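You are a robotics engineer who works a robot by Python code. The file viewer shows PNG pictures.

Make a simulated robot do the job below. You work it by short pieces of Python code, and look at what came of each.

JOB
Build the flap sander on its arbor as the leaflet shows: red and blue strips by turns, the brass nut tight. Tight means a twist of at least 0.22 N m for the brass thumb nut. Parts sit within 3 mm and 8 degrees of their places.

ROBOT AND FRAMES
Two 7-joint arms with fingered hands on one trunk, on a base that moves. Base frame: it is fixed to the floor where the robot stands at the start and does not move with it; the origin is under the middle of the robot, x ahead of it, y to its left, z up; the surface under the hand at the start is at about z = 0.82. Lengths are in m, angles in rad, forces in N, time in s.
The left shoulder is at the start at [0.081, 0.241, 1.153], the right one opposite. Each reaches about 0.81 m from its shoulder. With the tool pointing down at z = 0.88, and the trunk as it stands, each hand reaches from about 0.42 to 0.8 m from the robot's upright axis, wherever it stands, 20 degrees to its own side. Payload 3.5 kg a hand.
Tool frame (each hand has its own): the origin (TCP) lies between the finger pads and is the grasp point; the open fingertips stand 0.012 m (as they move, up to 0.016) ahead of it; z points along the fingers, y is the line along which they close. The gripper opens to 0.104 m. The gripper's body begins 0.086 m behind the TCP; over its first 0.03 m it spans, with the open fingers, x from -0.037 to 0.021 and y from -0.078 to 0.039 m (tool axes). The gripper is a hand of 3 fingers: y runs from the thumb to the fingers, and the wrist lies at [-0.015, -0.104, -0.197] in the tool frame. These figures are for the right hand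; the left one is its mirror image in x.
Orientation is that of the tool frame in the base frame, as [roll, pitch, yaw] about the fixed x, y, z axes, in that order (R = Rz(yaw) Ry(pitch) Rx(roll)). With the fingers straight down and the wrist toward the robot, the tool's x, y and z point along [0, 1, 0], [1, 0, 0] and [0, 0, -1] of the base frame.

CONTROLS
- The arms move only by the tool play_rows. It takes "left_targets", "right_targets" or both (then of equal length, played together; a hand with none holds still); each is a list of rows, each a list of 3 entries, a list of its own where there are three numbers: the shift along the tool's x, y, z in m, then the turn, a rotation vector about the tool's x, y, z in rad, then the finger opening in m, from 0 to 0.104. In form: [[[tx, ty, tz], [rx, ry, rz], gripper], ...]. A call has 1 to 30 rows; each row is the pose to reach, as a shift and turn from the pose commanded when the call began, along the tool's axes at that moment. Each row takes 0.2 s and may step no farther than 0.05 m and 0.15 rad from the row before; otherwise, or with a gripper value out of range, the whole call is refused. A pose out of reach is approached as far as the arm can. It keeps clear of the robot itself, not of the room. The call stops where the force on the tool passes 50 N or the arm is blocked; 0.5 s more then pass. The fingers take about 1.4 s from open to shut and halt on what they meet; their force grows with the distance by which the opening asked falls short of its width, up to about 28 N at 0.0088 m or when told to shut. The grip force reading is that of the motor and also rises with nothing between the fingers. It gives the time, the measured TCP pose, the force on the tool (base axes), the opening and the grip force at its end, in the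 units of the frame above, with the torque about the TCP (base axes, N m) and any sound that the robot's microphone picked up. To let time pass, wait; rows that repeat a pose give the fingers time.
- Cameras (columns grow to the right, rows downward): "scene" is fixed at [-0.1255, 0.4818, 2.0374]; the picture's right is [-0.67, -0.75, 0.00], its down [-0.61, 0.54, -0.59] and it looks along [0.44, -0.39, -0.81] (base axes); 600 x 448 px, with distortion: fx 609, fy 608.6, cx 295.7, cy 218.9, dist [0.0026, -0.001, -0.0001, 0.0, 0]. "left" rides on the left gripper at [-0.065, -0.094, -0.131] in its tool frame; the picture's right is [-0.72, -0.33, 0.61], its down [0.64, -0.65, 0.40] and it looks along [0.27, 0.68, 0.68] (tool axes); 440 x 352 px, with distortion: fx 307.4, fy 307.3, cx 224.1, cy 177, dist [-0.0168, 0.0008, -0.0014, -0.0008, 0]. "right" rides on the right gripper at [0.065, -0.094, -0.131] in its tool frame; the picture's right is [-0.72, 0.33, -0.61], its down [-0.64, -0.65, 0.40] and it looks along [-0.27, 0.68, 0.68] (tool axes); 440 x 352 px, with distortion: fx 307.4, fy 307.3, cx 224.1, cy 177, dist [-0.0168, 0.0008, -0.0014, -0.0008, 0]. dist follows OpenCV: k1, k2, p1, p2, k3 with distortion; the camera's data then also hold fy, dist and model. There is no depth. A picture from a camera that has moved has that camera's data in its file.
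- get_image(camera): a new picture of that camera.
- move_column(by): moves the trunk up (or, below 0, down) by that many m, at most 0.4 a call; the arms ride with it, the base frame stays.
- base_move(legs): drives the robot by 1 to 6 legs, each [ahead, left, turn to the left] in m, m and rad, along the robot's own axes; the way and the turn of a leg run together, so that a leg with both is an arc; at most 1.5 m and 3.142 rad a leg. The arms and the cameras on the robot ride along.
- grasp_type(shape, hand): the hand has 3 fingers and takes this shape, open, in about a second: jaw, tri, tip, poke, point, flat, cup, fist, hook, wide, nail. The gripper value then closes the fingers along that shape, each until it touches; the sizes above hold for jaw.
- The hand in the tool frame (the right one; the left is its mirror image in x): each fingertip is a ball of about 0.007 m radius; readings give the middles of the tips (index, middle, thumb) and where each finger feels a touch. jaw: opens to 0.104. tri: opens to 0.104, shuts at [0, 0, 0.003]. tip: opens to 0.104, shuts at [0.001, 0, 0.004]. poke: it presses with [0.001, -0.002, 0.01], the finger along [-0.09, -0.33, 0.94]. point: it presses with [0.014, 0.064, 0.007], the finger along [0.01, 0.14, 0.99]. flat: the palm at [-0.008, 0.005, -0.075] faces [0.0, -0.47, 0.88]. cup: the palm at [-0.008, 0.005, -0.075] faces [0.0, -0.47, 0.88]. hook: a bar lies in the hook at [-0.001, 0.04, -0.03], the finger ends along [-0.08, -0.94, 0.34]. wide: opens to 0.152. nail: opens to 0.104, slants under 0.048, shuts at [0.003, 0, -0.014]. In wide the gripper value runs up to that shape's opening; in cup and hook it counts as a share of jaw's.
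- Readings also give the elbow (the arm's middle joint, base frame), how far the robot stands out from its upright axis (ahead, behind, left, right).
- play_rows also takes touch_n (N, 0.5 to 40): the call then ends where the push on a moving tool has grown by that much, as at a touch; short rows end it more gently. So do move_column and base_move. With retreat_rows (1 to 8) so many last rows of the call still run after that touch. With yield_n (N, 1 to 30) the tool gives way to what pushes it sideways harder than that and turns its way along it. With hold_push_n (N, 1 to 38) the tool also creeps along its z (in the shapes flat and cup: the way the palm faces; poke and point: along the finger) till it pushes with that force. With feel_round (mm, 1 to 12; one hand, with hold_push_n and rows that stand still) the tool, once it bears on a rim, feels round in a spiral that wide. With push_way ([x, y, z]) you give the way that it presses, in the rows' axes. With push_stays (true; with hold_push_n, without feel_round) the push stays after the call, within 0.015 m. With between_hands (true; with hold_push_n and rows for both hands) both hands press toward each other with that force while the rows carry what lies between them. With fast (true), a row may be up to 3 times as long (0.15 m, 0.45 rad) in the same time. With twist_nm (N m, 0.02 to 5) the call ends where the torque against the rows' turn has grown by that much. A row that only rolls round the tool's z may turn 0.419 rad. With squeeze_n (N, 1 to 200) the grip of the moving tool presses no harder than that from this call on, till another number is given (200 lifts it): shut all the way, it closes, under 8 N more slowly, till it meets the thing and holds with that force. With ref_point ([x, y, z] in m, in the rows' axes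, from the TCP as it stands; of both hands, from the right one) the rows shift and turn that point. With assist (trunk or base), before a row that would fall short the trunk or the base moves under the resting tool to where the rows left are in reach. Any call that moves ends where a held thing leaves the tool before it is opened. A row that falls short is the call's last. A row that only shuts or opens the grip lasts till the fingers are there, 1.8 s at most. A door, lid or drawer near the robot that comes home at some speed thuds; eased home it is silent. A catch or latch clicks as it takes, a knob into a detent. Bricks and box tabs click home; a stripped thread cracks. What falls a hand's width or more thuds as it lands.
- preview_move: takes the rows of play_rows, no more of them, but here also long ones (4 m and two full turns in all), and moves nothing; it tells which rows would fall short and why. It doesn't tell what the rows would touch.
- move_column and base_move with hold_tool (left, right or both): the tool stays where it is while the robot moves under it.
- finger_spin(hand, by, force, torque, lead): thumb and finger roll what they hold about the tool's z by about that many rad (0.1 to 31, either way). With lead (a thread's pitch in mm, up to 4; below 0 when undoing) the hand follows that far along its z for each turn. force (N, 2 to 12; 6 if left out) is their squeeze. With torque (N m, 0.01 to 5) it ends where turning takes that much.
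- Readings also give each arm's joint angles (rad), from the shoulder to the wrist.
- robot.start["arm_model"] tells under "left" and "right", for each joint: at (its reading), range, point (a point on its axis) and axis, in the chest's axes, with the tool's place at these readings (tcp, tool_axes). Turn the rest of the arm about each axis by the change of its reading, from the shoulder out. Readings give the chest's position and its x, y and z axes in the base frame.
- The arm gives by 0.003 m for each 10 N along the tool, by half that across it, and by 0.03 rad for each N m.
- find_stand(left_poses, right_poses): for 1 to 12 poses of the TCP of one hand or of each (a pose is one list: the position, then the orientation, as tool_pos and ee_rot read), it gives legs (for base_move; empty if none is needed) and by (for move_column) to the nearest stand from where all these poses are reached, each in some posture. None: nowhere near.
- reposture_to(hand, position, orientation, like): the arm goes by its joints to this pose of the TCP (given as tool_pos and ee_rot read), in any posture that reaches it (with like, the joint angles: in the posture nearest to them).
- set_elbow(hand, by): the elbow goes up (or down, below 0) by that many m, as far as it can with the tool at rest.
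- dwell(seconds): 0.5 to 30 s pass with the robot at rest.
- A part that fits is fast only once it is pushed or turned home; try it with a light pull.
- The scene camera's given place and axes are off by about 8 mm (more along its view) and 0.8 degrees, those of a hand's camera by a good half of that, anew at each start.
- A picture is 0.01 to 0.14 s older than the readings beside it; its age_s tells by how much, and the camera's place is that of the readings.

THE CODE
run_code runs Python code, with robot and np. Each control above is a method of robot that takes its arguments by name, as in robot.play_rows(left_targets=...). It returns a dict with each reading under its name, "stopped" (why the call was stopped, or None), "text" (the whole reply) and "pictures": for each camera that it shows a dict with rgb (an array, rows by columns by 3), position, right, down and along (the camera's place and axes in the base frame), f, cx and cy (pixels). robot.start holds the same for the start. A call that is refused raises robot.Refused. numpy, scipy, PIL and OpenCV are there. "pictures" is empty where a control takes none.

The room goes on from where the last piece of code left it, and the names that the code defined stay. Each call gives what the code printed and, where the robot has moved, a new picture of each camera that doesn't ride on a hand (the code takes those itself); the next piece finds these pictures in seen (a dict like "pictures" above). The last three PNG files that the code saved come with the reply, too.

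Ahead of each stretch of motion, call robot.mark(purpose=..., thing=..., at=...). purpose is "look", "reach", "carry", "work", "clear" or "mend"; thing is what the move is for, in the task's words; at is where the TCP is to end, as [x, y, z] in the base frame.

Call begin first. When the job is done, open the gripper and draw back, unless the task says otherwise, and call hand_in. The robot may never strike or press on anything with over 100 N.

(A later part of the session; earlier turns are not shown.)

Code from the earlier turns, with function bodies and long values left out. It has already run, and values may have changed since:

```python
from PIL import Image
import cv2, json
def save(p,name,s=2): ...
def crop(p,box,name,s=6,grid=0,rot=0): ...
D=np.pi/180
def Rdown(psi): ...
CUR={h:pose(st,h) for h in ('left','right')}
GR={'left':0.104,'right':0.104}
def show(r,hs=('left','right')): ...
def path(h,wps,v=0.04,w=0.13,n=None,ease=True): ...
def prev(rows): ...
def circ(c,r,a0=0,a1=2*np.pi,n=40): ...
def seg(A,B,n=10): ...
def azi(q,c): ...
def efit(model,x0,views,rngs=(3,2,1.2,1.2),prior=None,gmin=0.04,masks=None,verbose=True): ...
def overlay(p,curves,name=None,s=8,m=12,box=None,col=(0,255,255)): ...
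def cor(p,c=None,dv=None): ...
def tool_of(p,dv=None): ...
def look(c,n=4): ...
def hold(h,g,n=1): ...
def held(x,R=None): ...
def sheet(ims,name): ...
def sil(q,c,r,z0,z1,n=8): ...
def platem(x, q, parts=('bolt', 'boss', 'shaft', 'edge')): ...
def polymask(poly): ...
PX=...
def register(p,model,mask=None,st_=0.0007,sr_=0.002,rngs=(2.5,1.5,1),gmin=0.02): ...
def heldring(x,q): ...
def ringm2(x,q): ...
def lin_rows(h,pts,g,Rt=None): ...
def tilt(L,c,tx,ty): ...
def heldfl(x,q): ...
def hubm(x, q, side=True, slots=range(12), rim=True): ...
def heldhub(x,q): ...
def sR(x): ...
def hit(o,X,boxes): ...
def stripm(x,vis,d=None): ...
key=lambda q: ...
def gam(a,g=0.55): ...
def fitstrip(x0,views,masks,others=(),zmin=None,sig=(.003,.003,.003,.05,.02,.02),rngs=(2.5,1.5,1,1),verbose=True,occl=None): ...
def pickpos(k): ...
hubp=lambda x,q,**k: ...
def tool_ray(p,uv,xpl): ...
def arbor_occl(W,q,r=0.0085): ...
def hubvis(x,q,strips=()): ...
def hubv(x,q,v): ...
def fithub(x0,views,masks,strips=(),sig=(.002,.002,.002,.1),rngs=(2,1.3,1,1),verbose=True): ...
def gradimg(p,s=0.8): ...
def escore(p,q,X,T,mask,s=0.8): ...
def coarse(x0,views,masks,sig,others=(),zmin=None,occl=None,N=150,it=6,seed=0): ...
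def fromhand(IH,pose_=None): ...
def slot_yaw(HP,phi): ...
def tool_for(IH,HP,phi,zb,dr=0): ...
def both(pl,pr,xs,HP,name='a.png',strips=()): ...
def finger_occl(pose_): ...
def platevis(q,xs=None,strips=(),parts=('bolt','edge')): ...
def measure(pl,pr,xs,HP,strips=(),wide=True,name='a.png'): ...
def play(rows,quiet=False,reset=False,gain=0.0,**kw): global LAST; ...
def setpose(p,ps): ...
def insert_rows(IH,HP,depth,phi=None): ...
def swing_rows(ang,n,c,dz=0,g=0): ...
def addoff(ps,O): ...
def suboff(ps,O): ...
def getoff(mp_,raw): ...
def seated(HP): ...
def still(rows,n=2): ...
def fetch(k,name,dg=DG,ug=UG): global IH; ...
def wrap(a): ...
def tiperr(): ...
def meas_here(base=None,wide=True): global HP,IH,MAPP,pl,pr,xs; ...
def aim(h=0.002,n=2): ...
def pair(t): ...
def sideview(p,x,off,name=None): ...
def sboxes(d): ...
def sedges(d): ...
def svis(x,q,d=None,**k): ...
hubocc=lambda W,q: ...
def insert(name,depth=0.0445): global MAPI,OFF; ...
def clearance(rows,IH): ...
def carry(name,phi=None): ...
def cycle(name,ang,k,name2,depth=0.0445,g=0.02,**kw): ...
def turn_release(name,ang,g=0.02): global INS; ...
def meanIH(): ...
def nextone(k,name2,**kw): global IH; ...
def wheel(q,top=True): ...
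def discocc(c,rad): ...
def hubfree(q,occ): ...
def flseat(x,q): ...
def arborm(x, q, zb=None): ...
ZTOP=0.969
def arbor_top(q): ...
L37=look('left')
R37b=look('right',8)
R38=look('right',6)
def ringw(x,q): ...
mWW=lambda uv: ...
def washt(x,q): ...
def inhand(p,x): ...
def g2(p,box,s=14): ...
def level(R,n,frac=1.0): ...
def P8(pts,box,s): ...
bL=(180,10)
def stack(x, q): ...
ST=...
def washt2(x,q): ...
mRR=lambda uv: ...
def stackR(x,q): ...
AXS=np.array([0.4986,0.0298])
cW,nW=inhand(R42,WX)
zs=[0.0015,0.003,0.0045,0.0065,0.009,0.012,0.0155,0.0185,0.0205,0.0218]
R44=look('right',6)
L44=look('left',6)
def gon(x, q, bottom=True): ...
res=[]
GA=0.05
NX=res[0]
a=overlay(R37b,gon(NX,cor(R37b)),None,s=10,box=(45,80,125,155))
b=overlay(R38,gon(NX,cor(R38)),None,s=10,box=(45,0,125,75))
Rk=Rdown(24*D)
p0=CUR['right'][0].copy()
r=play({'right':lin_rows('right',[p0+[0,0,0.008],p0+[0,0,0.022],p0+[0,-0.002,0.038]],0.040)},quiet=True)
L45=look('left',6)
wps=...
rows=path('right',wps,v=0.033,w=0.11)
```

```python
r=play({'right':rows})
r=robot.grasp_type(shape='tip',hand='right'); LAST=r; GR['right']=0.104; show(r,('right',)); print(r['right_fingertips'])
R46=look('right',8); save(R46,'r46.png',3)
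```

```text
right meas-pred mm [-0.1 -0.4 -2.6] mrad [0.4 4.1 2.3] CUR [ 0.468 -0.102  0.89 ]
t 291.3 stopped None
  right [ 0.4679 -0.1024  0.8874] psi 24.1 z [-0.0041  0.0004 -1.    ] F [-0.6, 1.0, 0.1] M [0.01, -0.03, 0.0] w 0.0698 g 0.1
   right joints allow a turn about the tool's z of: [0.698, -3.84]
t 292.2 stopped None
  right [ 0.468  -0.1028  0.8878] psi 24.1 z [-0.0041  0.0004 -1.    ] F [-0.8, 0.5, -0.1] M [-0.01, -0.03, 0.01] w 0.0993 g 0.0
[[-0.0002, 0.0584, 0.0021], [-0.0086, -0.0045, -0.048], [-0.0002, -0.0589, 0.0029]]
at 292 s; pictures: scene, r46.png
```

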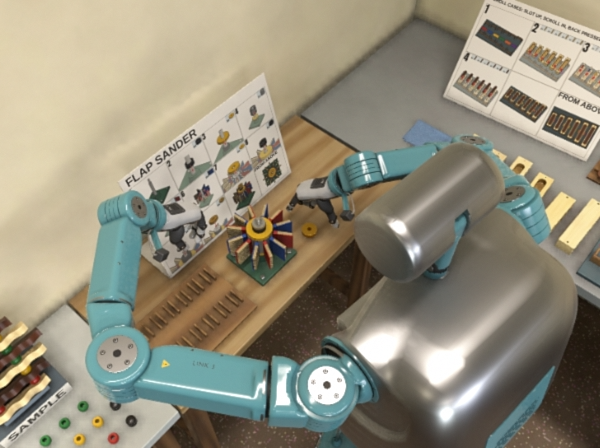

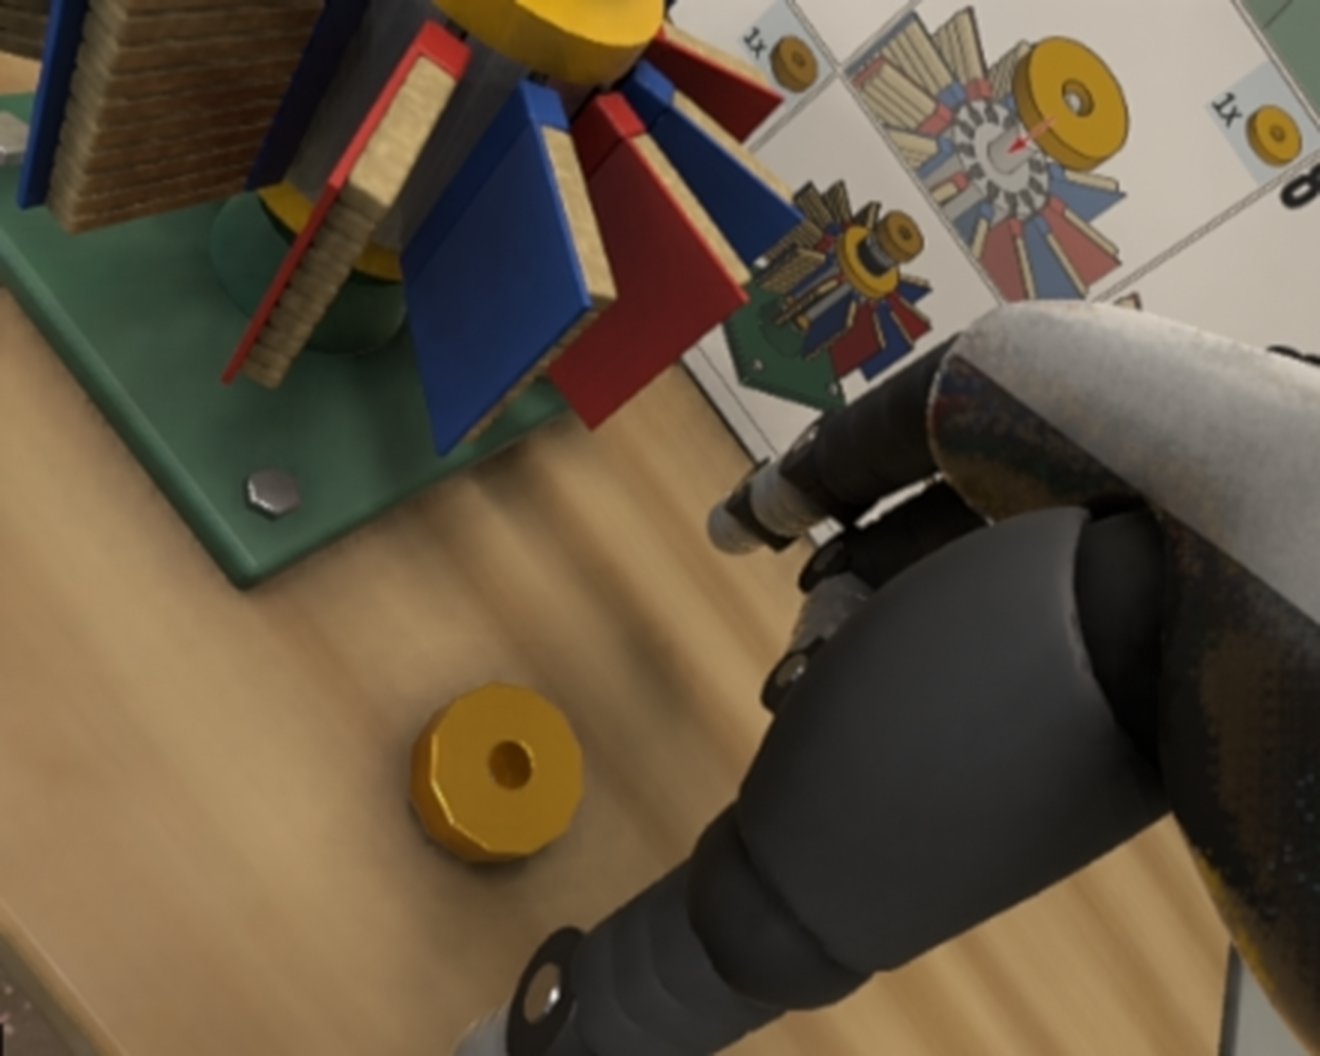

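```python
R46['dv']=np.zeros(6)
def visplate(poly_list):
    m=np.zeros((352,440),np.uint8)
    for poly in poly_list: cv2.fillPoly(m,[np.array(poly,np.int32)],1)
    return lambda uv: m[np.clip(uv[:,1].round().astype(int),0,351),np.clip(uv[:,0].round().astype(int),0,439)]*((uv[:,0]>1)&(uv[:,1]>1)).astype(float)
m46=visplate([[(75,150),(110,150),(110,180),(75,180)],[(100,108),(136,95),(138,120),(100,122)],[(66,65),(82,62),(82,105),(66,105)]])
dv=register(R46,lambda q:platem(PX,q,('bolt','boss')),m46,st_=0.001,sr_=0.002,rngs=(2,1.5,1))
print(tool_of(R46)[0])
m37=visplate([[(110,45),(130,45),(130,65),(110,65)],[(193,103),(212,103),(212,123),(193,123)]])
dv=register(R37b,lambda q:platem(PX,q,('bolt',)),m37,st_=0.001,sr_=0.002,rngs=(2,1.5,1))
GA=0.155
NX=efit(gon,[0.4713,-0.098,0.836,0.019,0.0053,0.011,GA],[R37b,R46],rngs=(3,2,1.5,1,1)); print(NX[6]/D)
a=overlay(R46,gon(NX,cor(R46))+platem(PX,cor(R46),('bolt','boss')),'ov.png',s=7,box=(60,60,210,300))
crop(R46,(240,55,320,140),'leaf.png',s=12)
```

```text
register right [-0.7   0.17 -0.38 -0.14  0.19  0.21] sd [0.46 0.32 0.83 1.96 1.99 1.97] n 16
[ 0.4673 -0.1026  0.8874]
register right [ 0.27  0.01  0.25  0.02  0.46 -0.61] sd [0.37 0.61 0.56 1.89 1.79 1.77] n 30
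fit [ 0.4712 -0.0979  0.8356  0.0192  0.0053  0.0105  0.165 ] n 186 mad 0.18
9.456117917218235
at 292 s; pictures: ov.png, leaf.png
```

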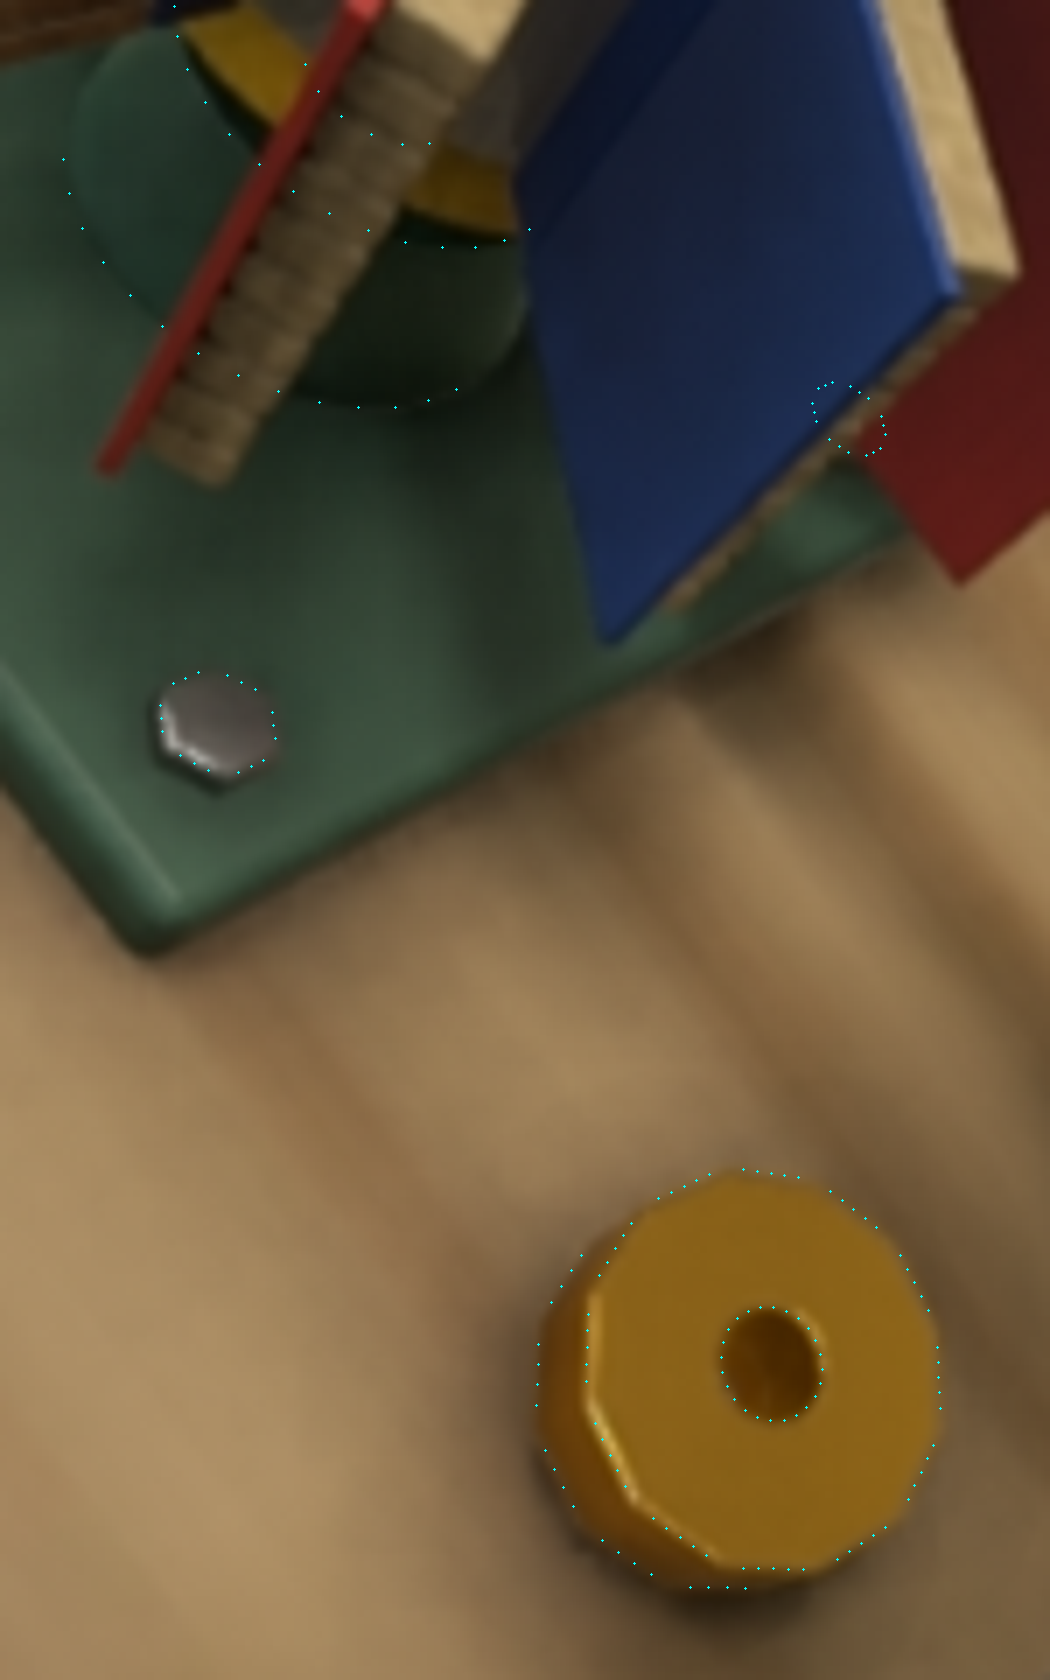

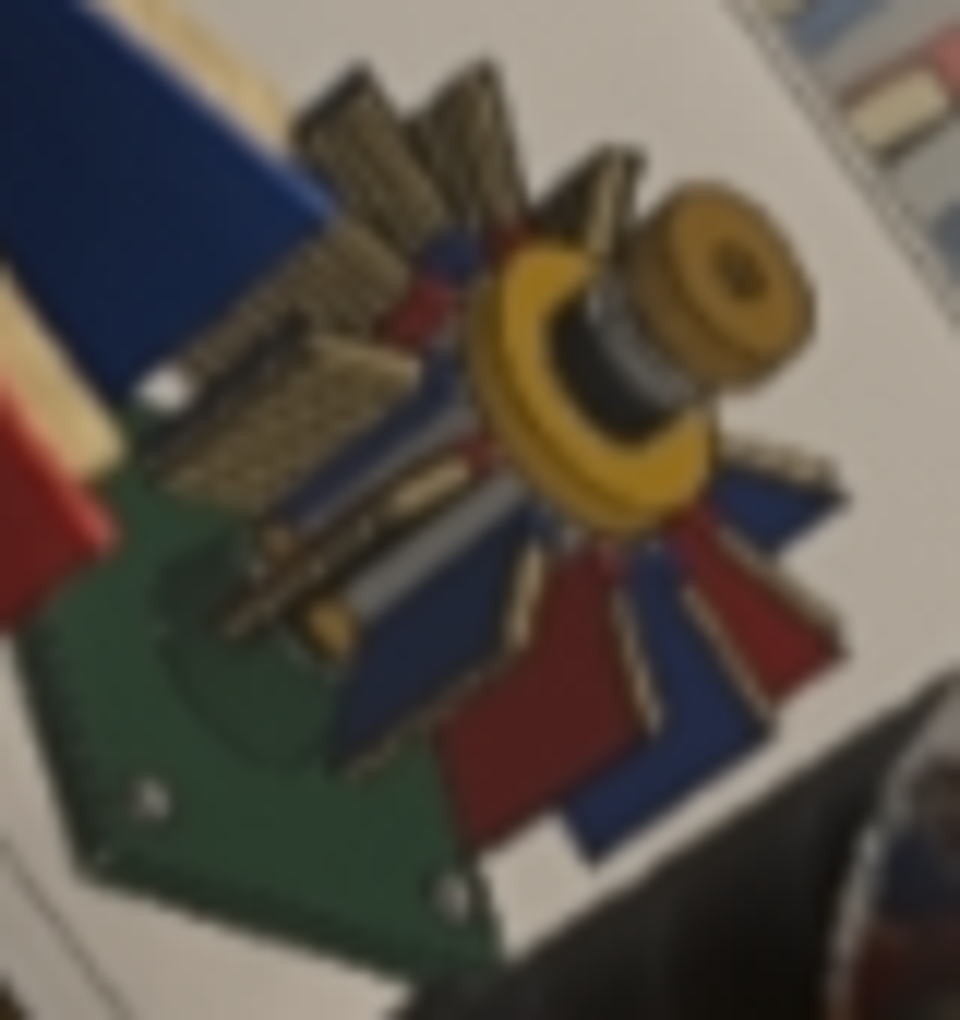

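```python
tR,RR=tool_of(R46)
CUR['right']=(tR.copy(),RR.copy())
Rk=Rdown(24.4*D)
pN=np.array([0.4712,-0.0979,0.8338])-Rk@np.array([0.0003,-0.0003,0])
robot.mark(purpose='reach',thing='brass thumb nut',at=pN.round(4).tolist())
rows=path('right',[(pN+[-0.0005,-0.0005,0.025],Rk,0.062),(pN,Rk,0.050)],v=0.013); print(len(rows))
r=play({'right':still(rows,1)}); print(r['right_fingertips'])
R47=look('right',6)
mN=polymask([(150,352),(160,300),(175,278),(195,275),(212,290),(240,352)])
X47=efit(lambda x,q:gon(x,q),NX,[R47],prior=lambda x:np.r_[(x[3:6]-NX[3:6])/0.00003,(x[2]-NX[2])/0.0008],masks=[mN],rngs=(3,2,1.2,1))
t,R=CUR['right']; print('in hand',R.T@(X47[:3]-t),X47[6]/D)
overlay(R47,gon(X47,cor(R47))+[t+R@np.array(f) for f in r['right_fingertips']],'ov.png',s=8,box=(140,150,290,330))
```

```text
5
right meas-pred mm [0.8 0.1 2. ] mrad [-5.7 -2.   4.3] CUR [ 0.4716 -0.098   0.8338]
t 293.8 stopped None
  right [ 0.4724 -0.0979  0.8358] psi 24.6 z [ 0.002  -0.0057 -1.    ] F [-0.2, -0.8, 1.2] M [0.03, 0.0, 0.01] w 0.049 g 0.0
   right joints allow a turn about the tool's z of: [0.873, -3.665]
[[-0.0002, 0.0304, 0.0034], [-0.0086, -0.0045, -0.048], [-0.0002, -0.0326, 0.0024]]
fit [ 0.4709 -0.0978  0.8353  0.0192  0.0053  0.0105  0.1451] n 91 mad 0.14
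in hand [ 0.0005 -0.0005 -0.0015] 8.310720935405023
at 294 s; pictures: scene, ov.png
```

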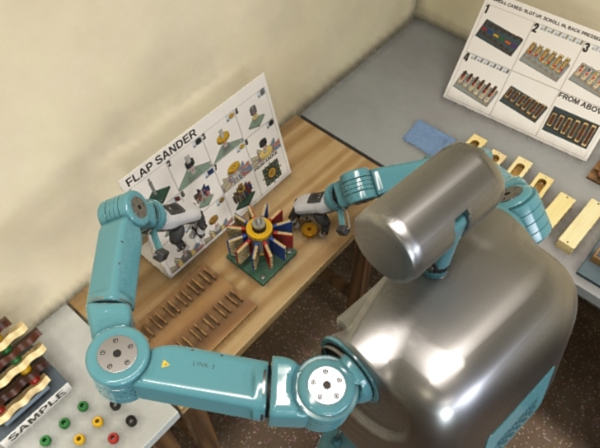

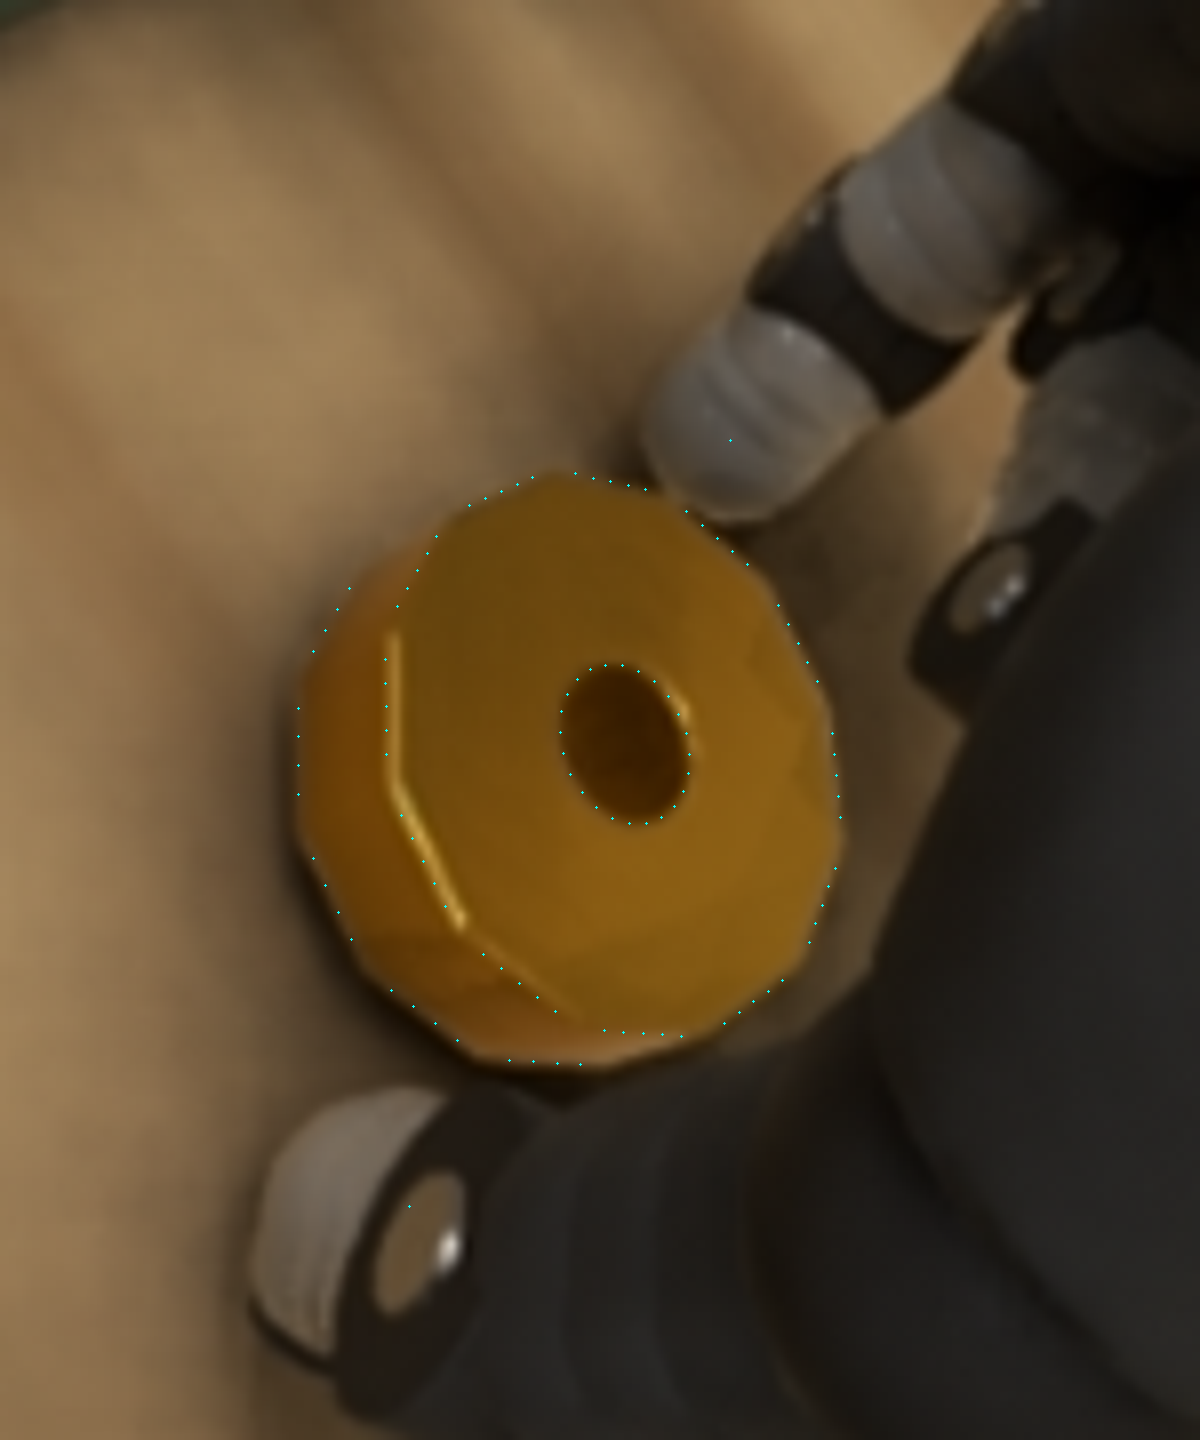

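```python
r=play({'right':hold('right',0.0,1)},squeeze_n=15); print(r['right_fingertips'])
robot.mark(purpose='carry',thing='brass thumb nut',at=[0.4986,0.030,0.985])
p0=CUR['right'][0].copy()
r=play({'right':lin_rows('right',[p0+[0,0,0.005],p0+[0,0,0.016],p0+[0,0,0.032]],0.0)}); print(r['right_fingertips'])
R48=look('right',6)
def gont(x,q):  # cx,cy,z,ang,tx,ty
    return tilt(gon(np.r_[x[:3],NX[3],NX[4],NX[5],x[3]],q),x[:3],x[4],x[5])
mN=polymask([(160,352),(170,290),(182,268),(205,266),(222,282),(262,270),(262,352)])
t,R=CUR['right']
X48=efit(gont,np.r_[t+R@np.array([0.0,-0.001,-0.0015]),0.145,0,0],[R48],masks=[mN],rngs=(3,2,1.2,1))
print('in hand',R.T@(X48[:3]-t),X48[3:]/D)
overlay(R48,gont(X48,cor(R48))+[t+R@np.array(f) for f in r['right_fingertips']],'ov.png',s=8,box=(140,150,290,330))
```

```text
right meas-pred mm [0.8 0.  1.8] mrad [-5.7 -1.9  2.3] CUR [ 0.4716 -0.098   0.8338]
t 295.3 stopped None
  right [ 0.4724 -0.098   0.8356] psi 24.5 z [ 0.002  -0.0057 -1.    ] F [0.1, -0.4, -1.0] M [-0.02, 0.0, 0.0] w 0.0322 g 14.9
   left_mean force: [-0.08, 0.23, 0.02] | right_mean force: [-0.16, -0.05, -0.17] | right_touch: [[-0.0004, 0.0175, 0.004], -, [-0.0001, -0.0205, 0.0031]] | right joints allow a turn about the tool's z of: [0.873, -3.665]
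[[-0.0001, 0.0218, 0.0043], [-0.0093, -0.004, -0.0518], [-0.0001, -0.0246, 0.0027]]
right meas-pred mm [ 0.5 -0.4  0. ] mrad [-5.7 -1.9  2.3] CUR [ 0.4716 -0.098   0.8658]
t 296.4 stopped None
  right [ 0.4721 -0.0984  0.8658] psi 24.5 z [ 0.002  -0.0057 -1.    ] F [0.1, -0.4, -1.2] M [-0.01, -0.03, -0.03] w 0.0307 g 14.9
   right_touch: [[0.0012, 0.0175, 0.0037], -, [-0.0004, -0.0197, 0.0042]] | right joints allow a turn about the tool's z of: [2.094, -3.665]
[[-0.0001, 0.0218, 0.0043], [-0.0089, -0.0033, -0.058], [-0.0001, -0.0246, 0.0027]]
fit [ 0.4716 -0.0978  0.866   0.1504 -0.0167  0.0049] n 74 mad 0.11
in hand [ 0.0002  0.0001 -0.0002] [ 8.6148 -0.9566  0.2797]
at 296 s; pictures: scene, ov.png
```

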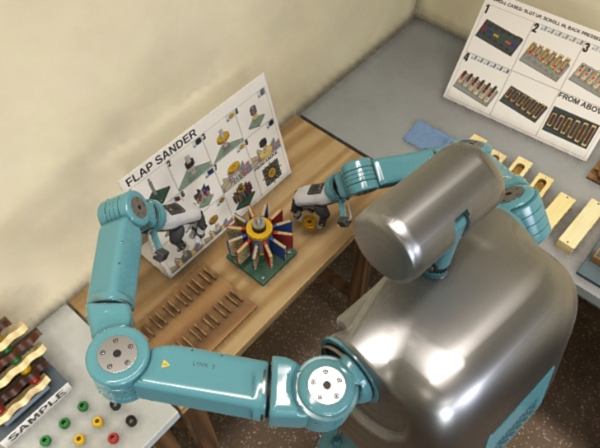

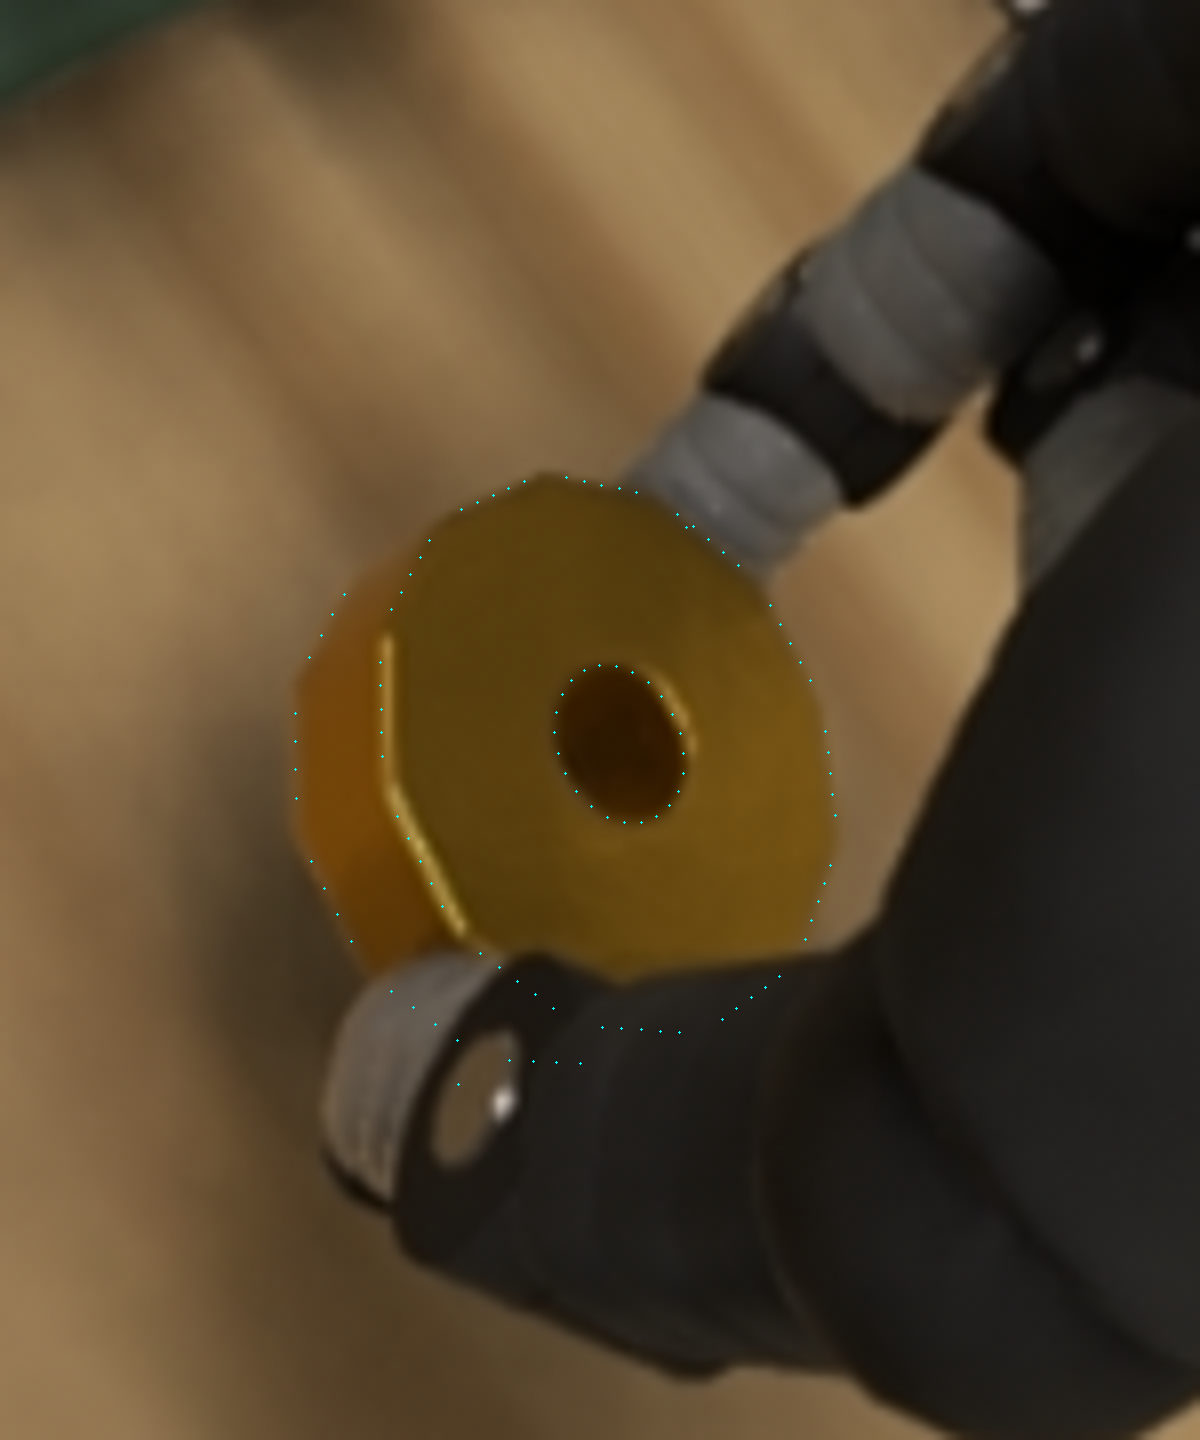

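```python
cN=np.array([0.0003,-0.0004,-0.001])
Ra=Rdown(66*D)
pA=np.array([AXS[0],AXS[1]+0.0001,ZTOP+0.005+0.0156])-Ra@cN
robot.mark(purpose='carry',thing='brass thumb nut',at=pA.round(4).tolist())
wps=[([0.4716,-0.098,0.915],Rdown(26*D),0.0),([0.476,-0.078,0.972],Rdown(38*D),0.0),([0.488,-0.025,1.003],Rdown(55*D),0.0),(pA+[-0.001,-0.007,0.010],Rdown(65*D),0.0),(pA,Ra,0.0)]
rows=path('right',wps,v=0.026,w=0.11); print(len(rows),pA)
r=play({'right':still(rows,2)})
R49=look('right',6); L49=look('left',6); setpose(L49,tool_of(L37))
crop(R49,(130,160,300,340),'r42.png',s=6); crop(L49,(170,0,310,140),'l42.png',s=8)
```

```text
11 [0.499  0.0301 0.9886]
right meas-pred mm [0.5 1.9 2. ] mrad [ 0.5 -0.2 -0.7] CUR [0.499  0.0301 0.9886]
t 299.1 stopped None
  right [0.4995 0.032  0.9906] psi 66.0 z [ 0.0002  0.0005 -1.    ] F [-0.4, 0.0, -0.7] M [0.0, 0.0, 0.01] w 0.0307 g 15.4
   left_mean force: [0.15, -0.22, -0.16] | right_mean force: [-0.16, 0.27, -1.23] | right_touch: [[-0.0005, 0.0172, 0.0034], -, [0.0006, -0.0199, 0.0023]] | right joints allow a turn about the tool's z of: [2.793, -1.571]
at 299 s; pictures: scene, r42.png, l42.png
```

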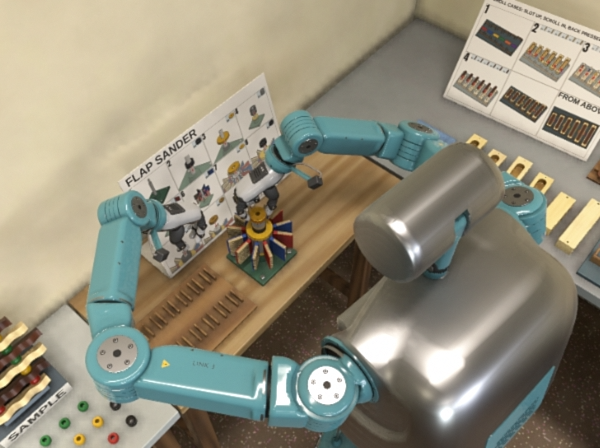

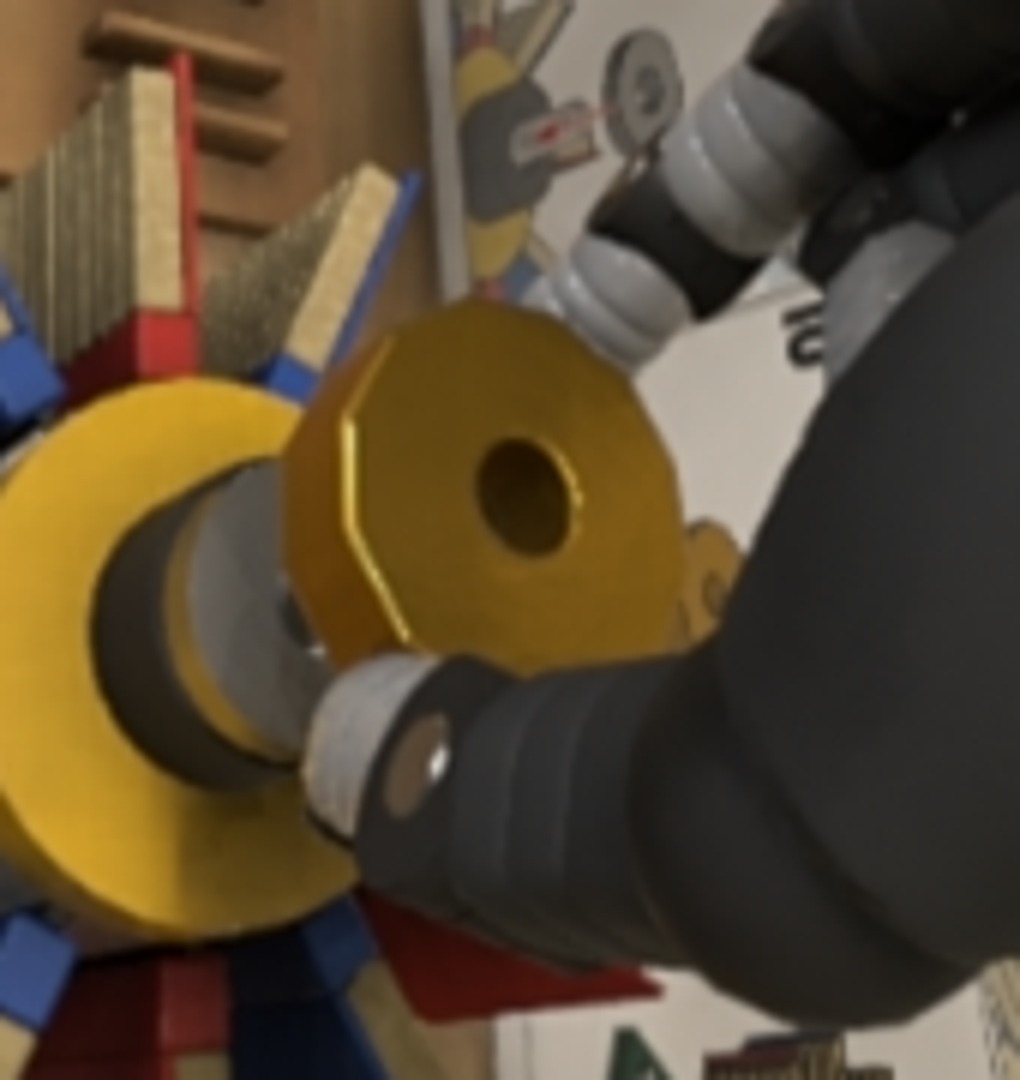

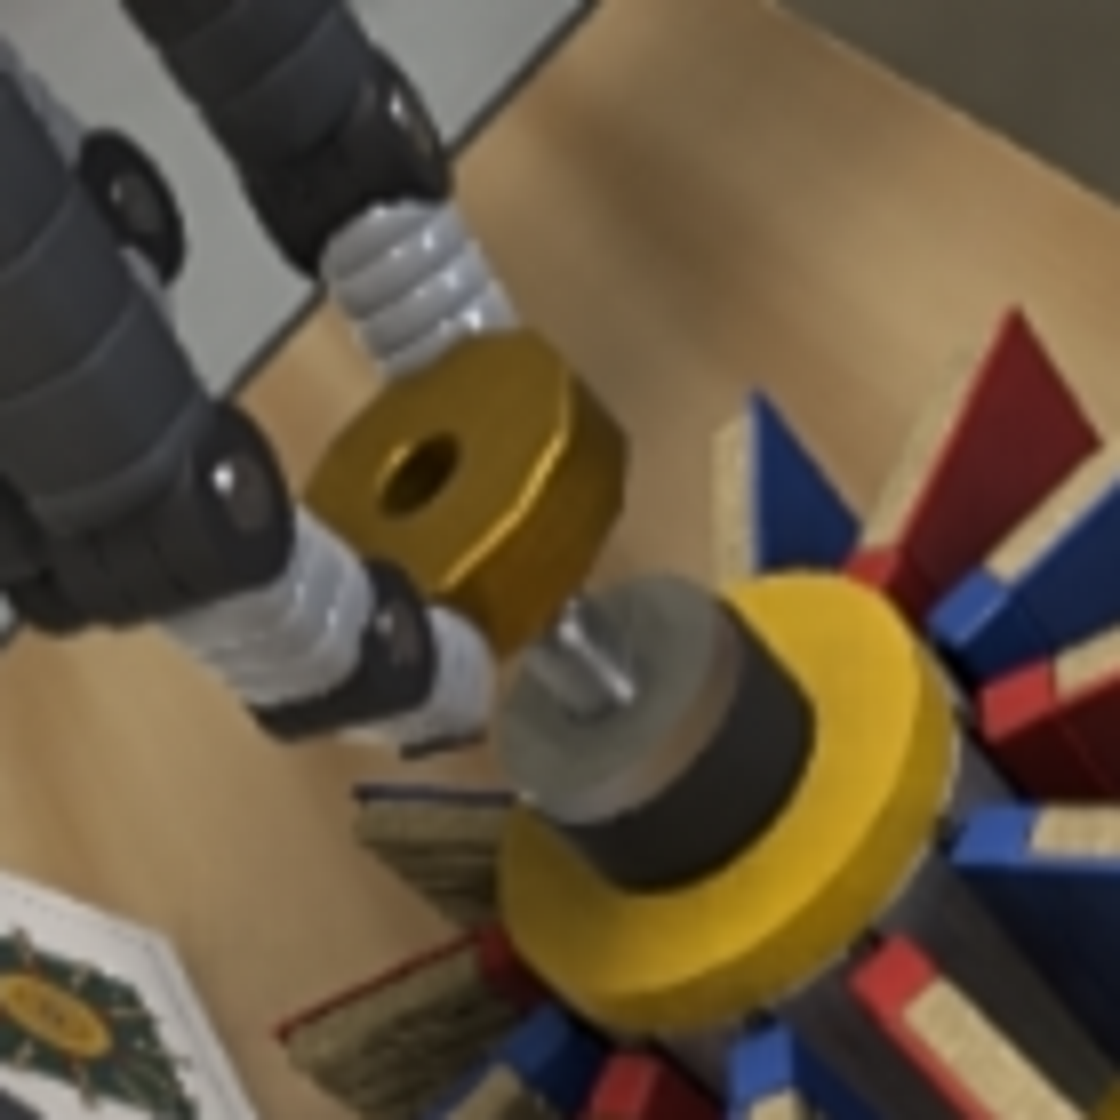

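```python
bR2=(130,160);bL2=(170,0)
mRth=polymask(P8([(290,780),(310,690),(370,640),(480,645),(530,665),(690,640),(730,560),(1020,200),(1020,1080),(560,980),(350,880)],bR2,6))
mRnut=polymask(P8([(268,450),(320,360),(470,285),(560,305),(690,460),(700,660),(330,690),(270,570)],bR2,6))
mLi=polymask(P8([(0,0),(180,380),(290,490),(365,550),(420,590),(470,610),(500,660),(500,750),(400,770),(0,650)],bL2,8))
mLnut=polymask(P8([(295,490),(380,380),(540,320),(640,440),(635,510),(590,600),(500,675)],bL2,8))
# washer as seated (left picture after release)
def wseat(x,q):
    c=x[:3];a=azi(q,c); return [circ(c,0.015,n=48),circ(c-[0,0,x[3]],0.015,a-1.3,a+1.3,14)]
mstud=polymask(P8([(415,550),(480,480),(520,500),(575,610),(500,655)],bL,8))
WS=efit(wseat,[0.4987,0.030,0.9532,0.0045],[L45],masks=[mstud],prior=lambda x:np.array([(x[2]-x[3]-0.9487)/0.0002]))
A4=efit(lambda x,q:sil(q,x[:2],x[3],0.957,0.967,10)+[circ([*x[:2],x[2]],x[4],azi(q,x[:2])+1.4,azi(q,x[:2])+4.9,14)],[0.4986,0.030,0.969,0.0049,0.0041],[L45],prior=lambda x:np.array([(x[1]-0.030)/0.0001,(x[4]-0.0041)/0.0002]),gmin=0.02)
def stackW(q):
    c=ST[:3];a=azi(q,c);s=ST[3:6]
    return [circ(c,0.0292,a-2.3,a+2.3,70),circ([s[0],s[1],c[2]],ST[6],a-1.3,a+1.3,20),circ(WS[:3],0.015,a-1.5,a+1.5,20)]
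R49['dv']=np.zeros(6)
dv=register(R49,stackW,lambda uv:mRth(uv)*mRnut(uv),st_=0.0015,sr_=0.003,rngs=(3,3,2,1.2))
tR,RR=tool_of(R49); print(tR,tR-CUR['right'][0])
GA=0.15+(66-24.4)*D
X49=efit(gont,np.r_[tR+RR@cN,GA,0,0],[L49,R49],masks=[mLi,mRth],rngs=(3,2,1.2,1))
print('in hand',RR.T@(X49[:3]-tR),X49[3:]/D)
a=overlay(L49,gont(X49,cor(L49))+stackW(cor(L49))+wseat(WS,cor(L49)),'ovl.png',s=10,box=(195,25,300,135))
a=overlay(R49,gont(X49,cor(R49))+stackW(cor(R49)),'ovr.png',s=9,box=(120,195,260,325))
```

```text
fit [0.4992 0.0296 0.9538 0.0052] n 38 mad 0.08
fit [0.4993 0.03   0.9683 0.0044 0.0041] n 23 mad 0.13
register right [ 2.05 -0.02 -2.02  0.04 -1.26  0.01] sd [0.28 0.21 0.58 2.79 2.91 3.  ] n 62
[0.5015 0.032  0.9886] [ 0.0025  0.0018 -0.    ]
fit [ 0.5009  0.0319  0.9894  0.8672 -0.027  -0.0151] n 113 mad 0.18
in hand [ 0.0006 -0.0003 -0.0008] [49.6872 -1.5477 -0.8665]
at 299 s; pictures: ovl.png, ovr.png
```

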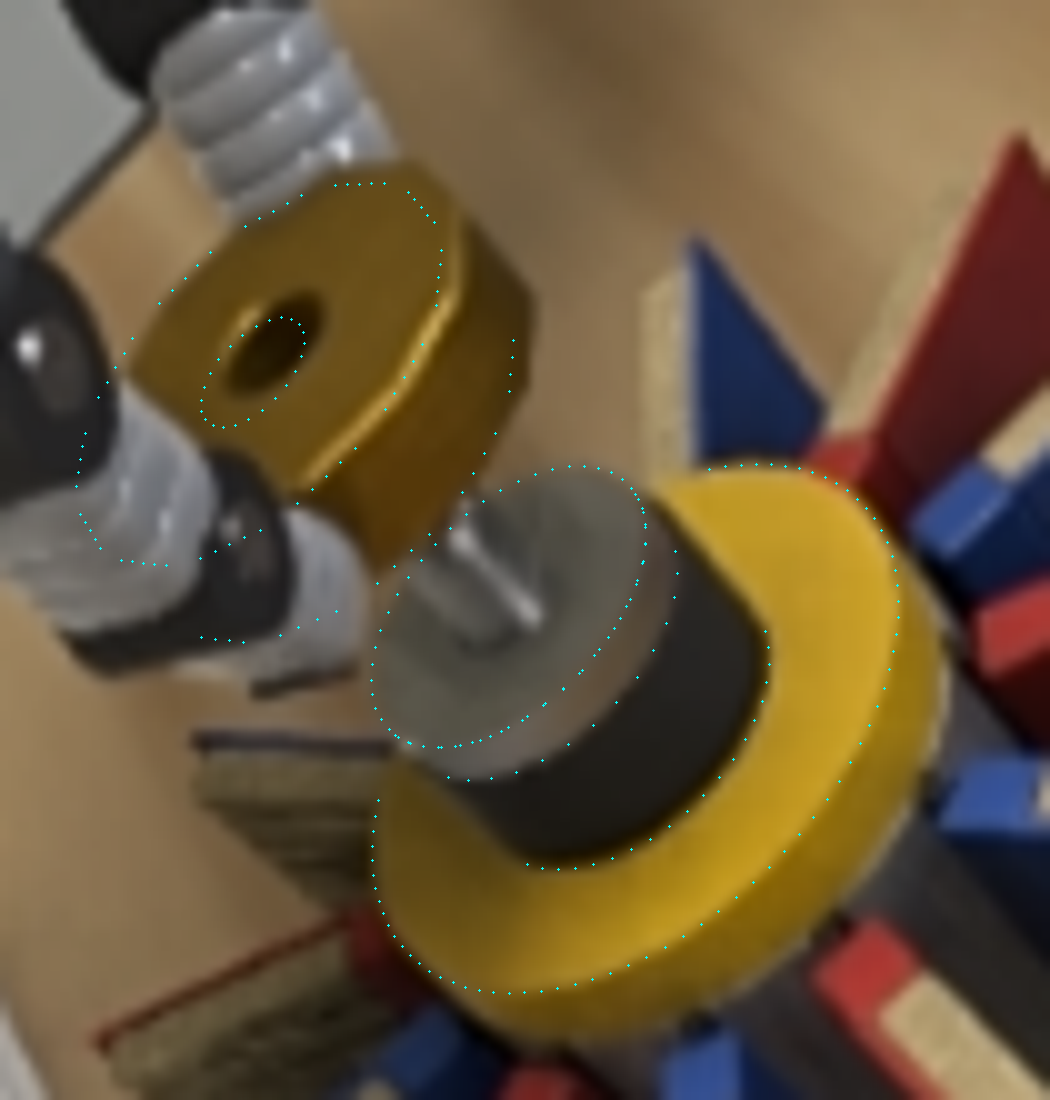

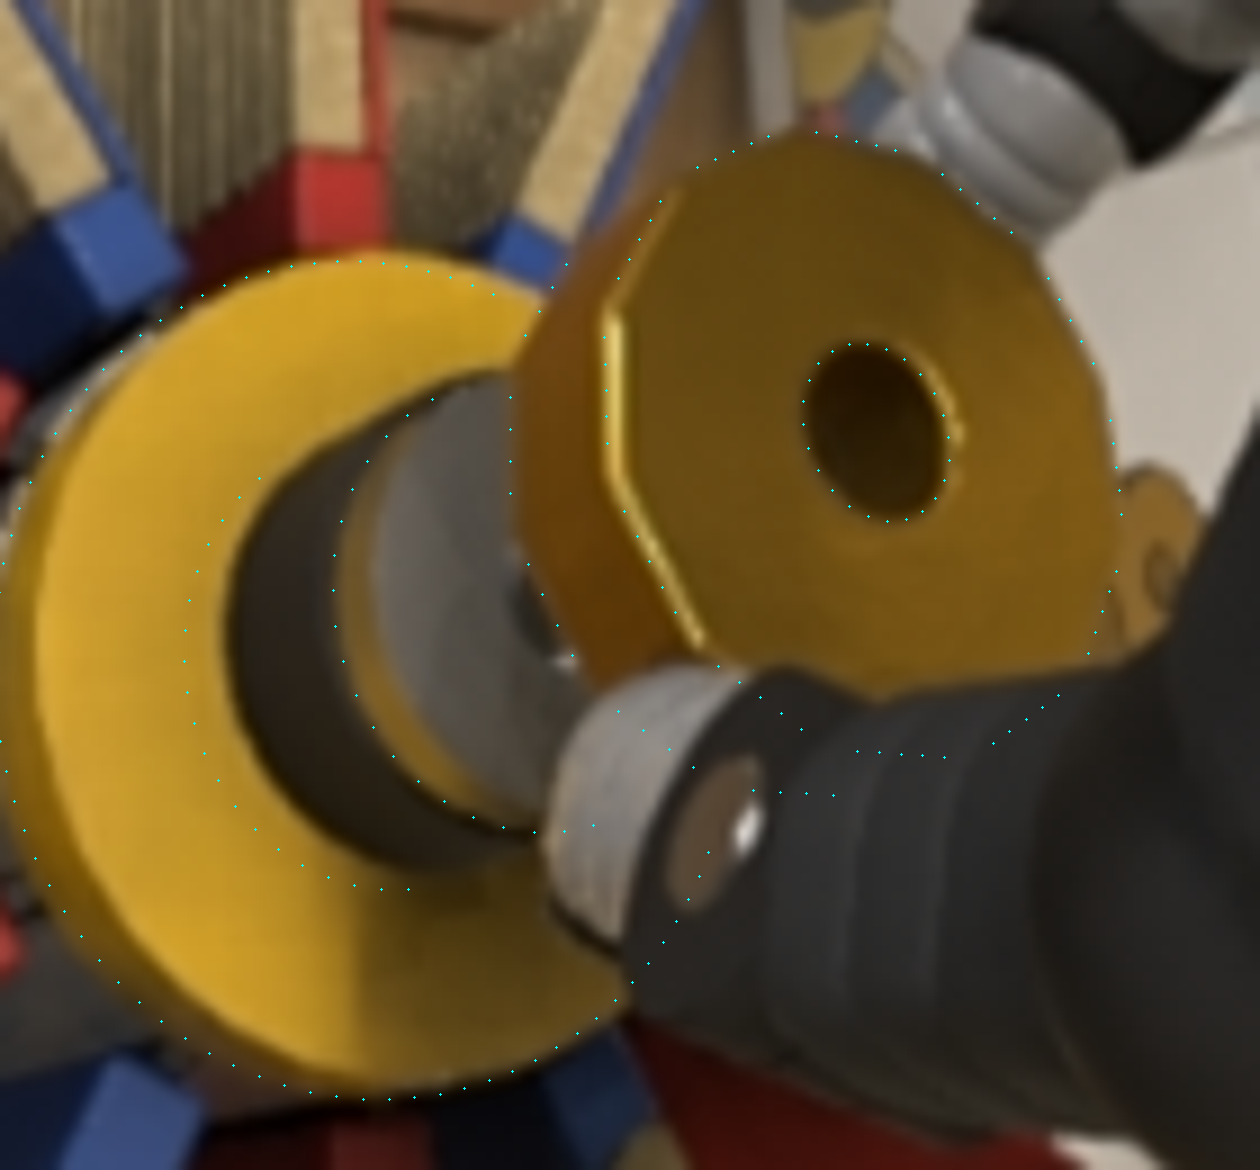

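```python
def stackW2(q):
    c=ST[:3];a=azi(q,c)
    return stackW(q)+[circ(c-[0,0,0.0086],0.0292,a-1.0,a+1.0,20),circ(WS[:3]-[0,0,WS[3]],0.015,a-1.2,a+1.2,14)]
setpose(R49,(CUR['right'][0]+[-0.0005,0,0],CUR['right'][1]))
dv=register(R49,stackW2,lambda uv:mRth(uv)*mRnut(uv),st_=0.0015,sr_=0.003,rngs=(2,2,1.2,1))
tR,RR=tool_of(R49); print(tR,tR-CUR['right'][0])
X49=efit(gont,np.r_[tR+RR@cN,GA,0,0],[L49,R49],masks=[mLi,mRth],rngs=(2,1.5,1.2,1))
print('in hand',RR.T@(X49[:3]-tR),X49[3:]/D)
a=overlay(L49,gont(X49,cor(L49))+stackW(cor(L49))+wseat(WS,cor(L49)),'ovl.png',s=10,box=(195,25,300,135))
a=overlay(R49,gont(X49,cor(R49))+stackW2(cor(R49)),'ovr.png',s=9,box=(120,195,260,325))
```

```text
register right [ 0.64  0.59 -0.51  1.41 -0.11 -0.  ] sd [0.2  0.16 0.36 2.57 2.72 3.  ] n 126
[0.4992 0.0307 0.9881] [ 0.0001  0.0006 -0.0005]
fit [ 0.4986  0.0307  0.9888  0.8748 -0.0234 -0.0129] n 147 mad 0.15
in hand [ 0.0005 -0.0003 -0.0007] [50.1214 -1.3398 -0.7401]
at 299 s; pictures: ovl.png, ovr.png
```

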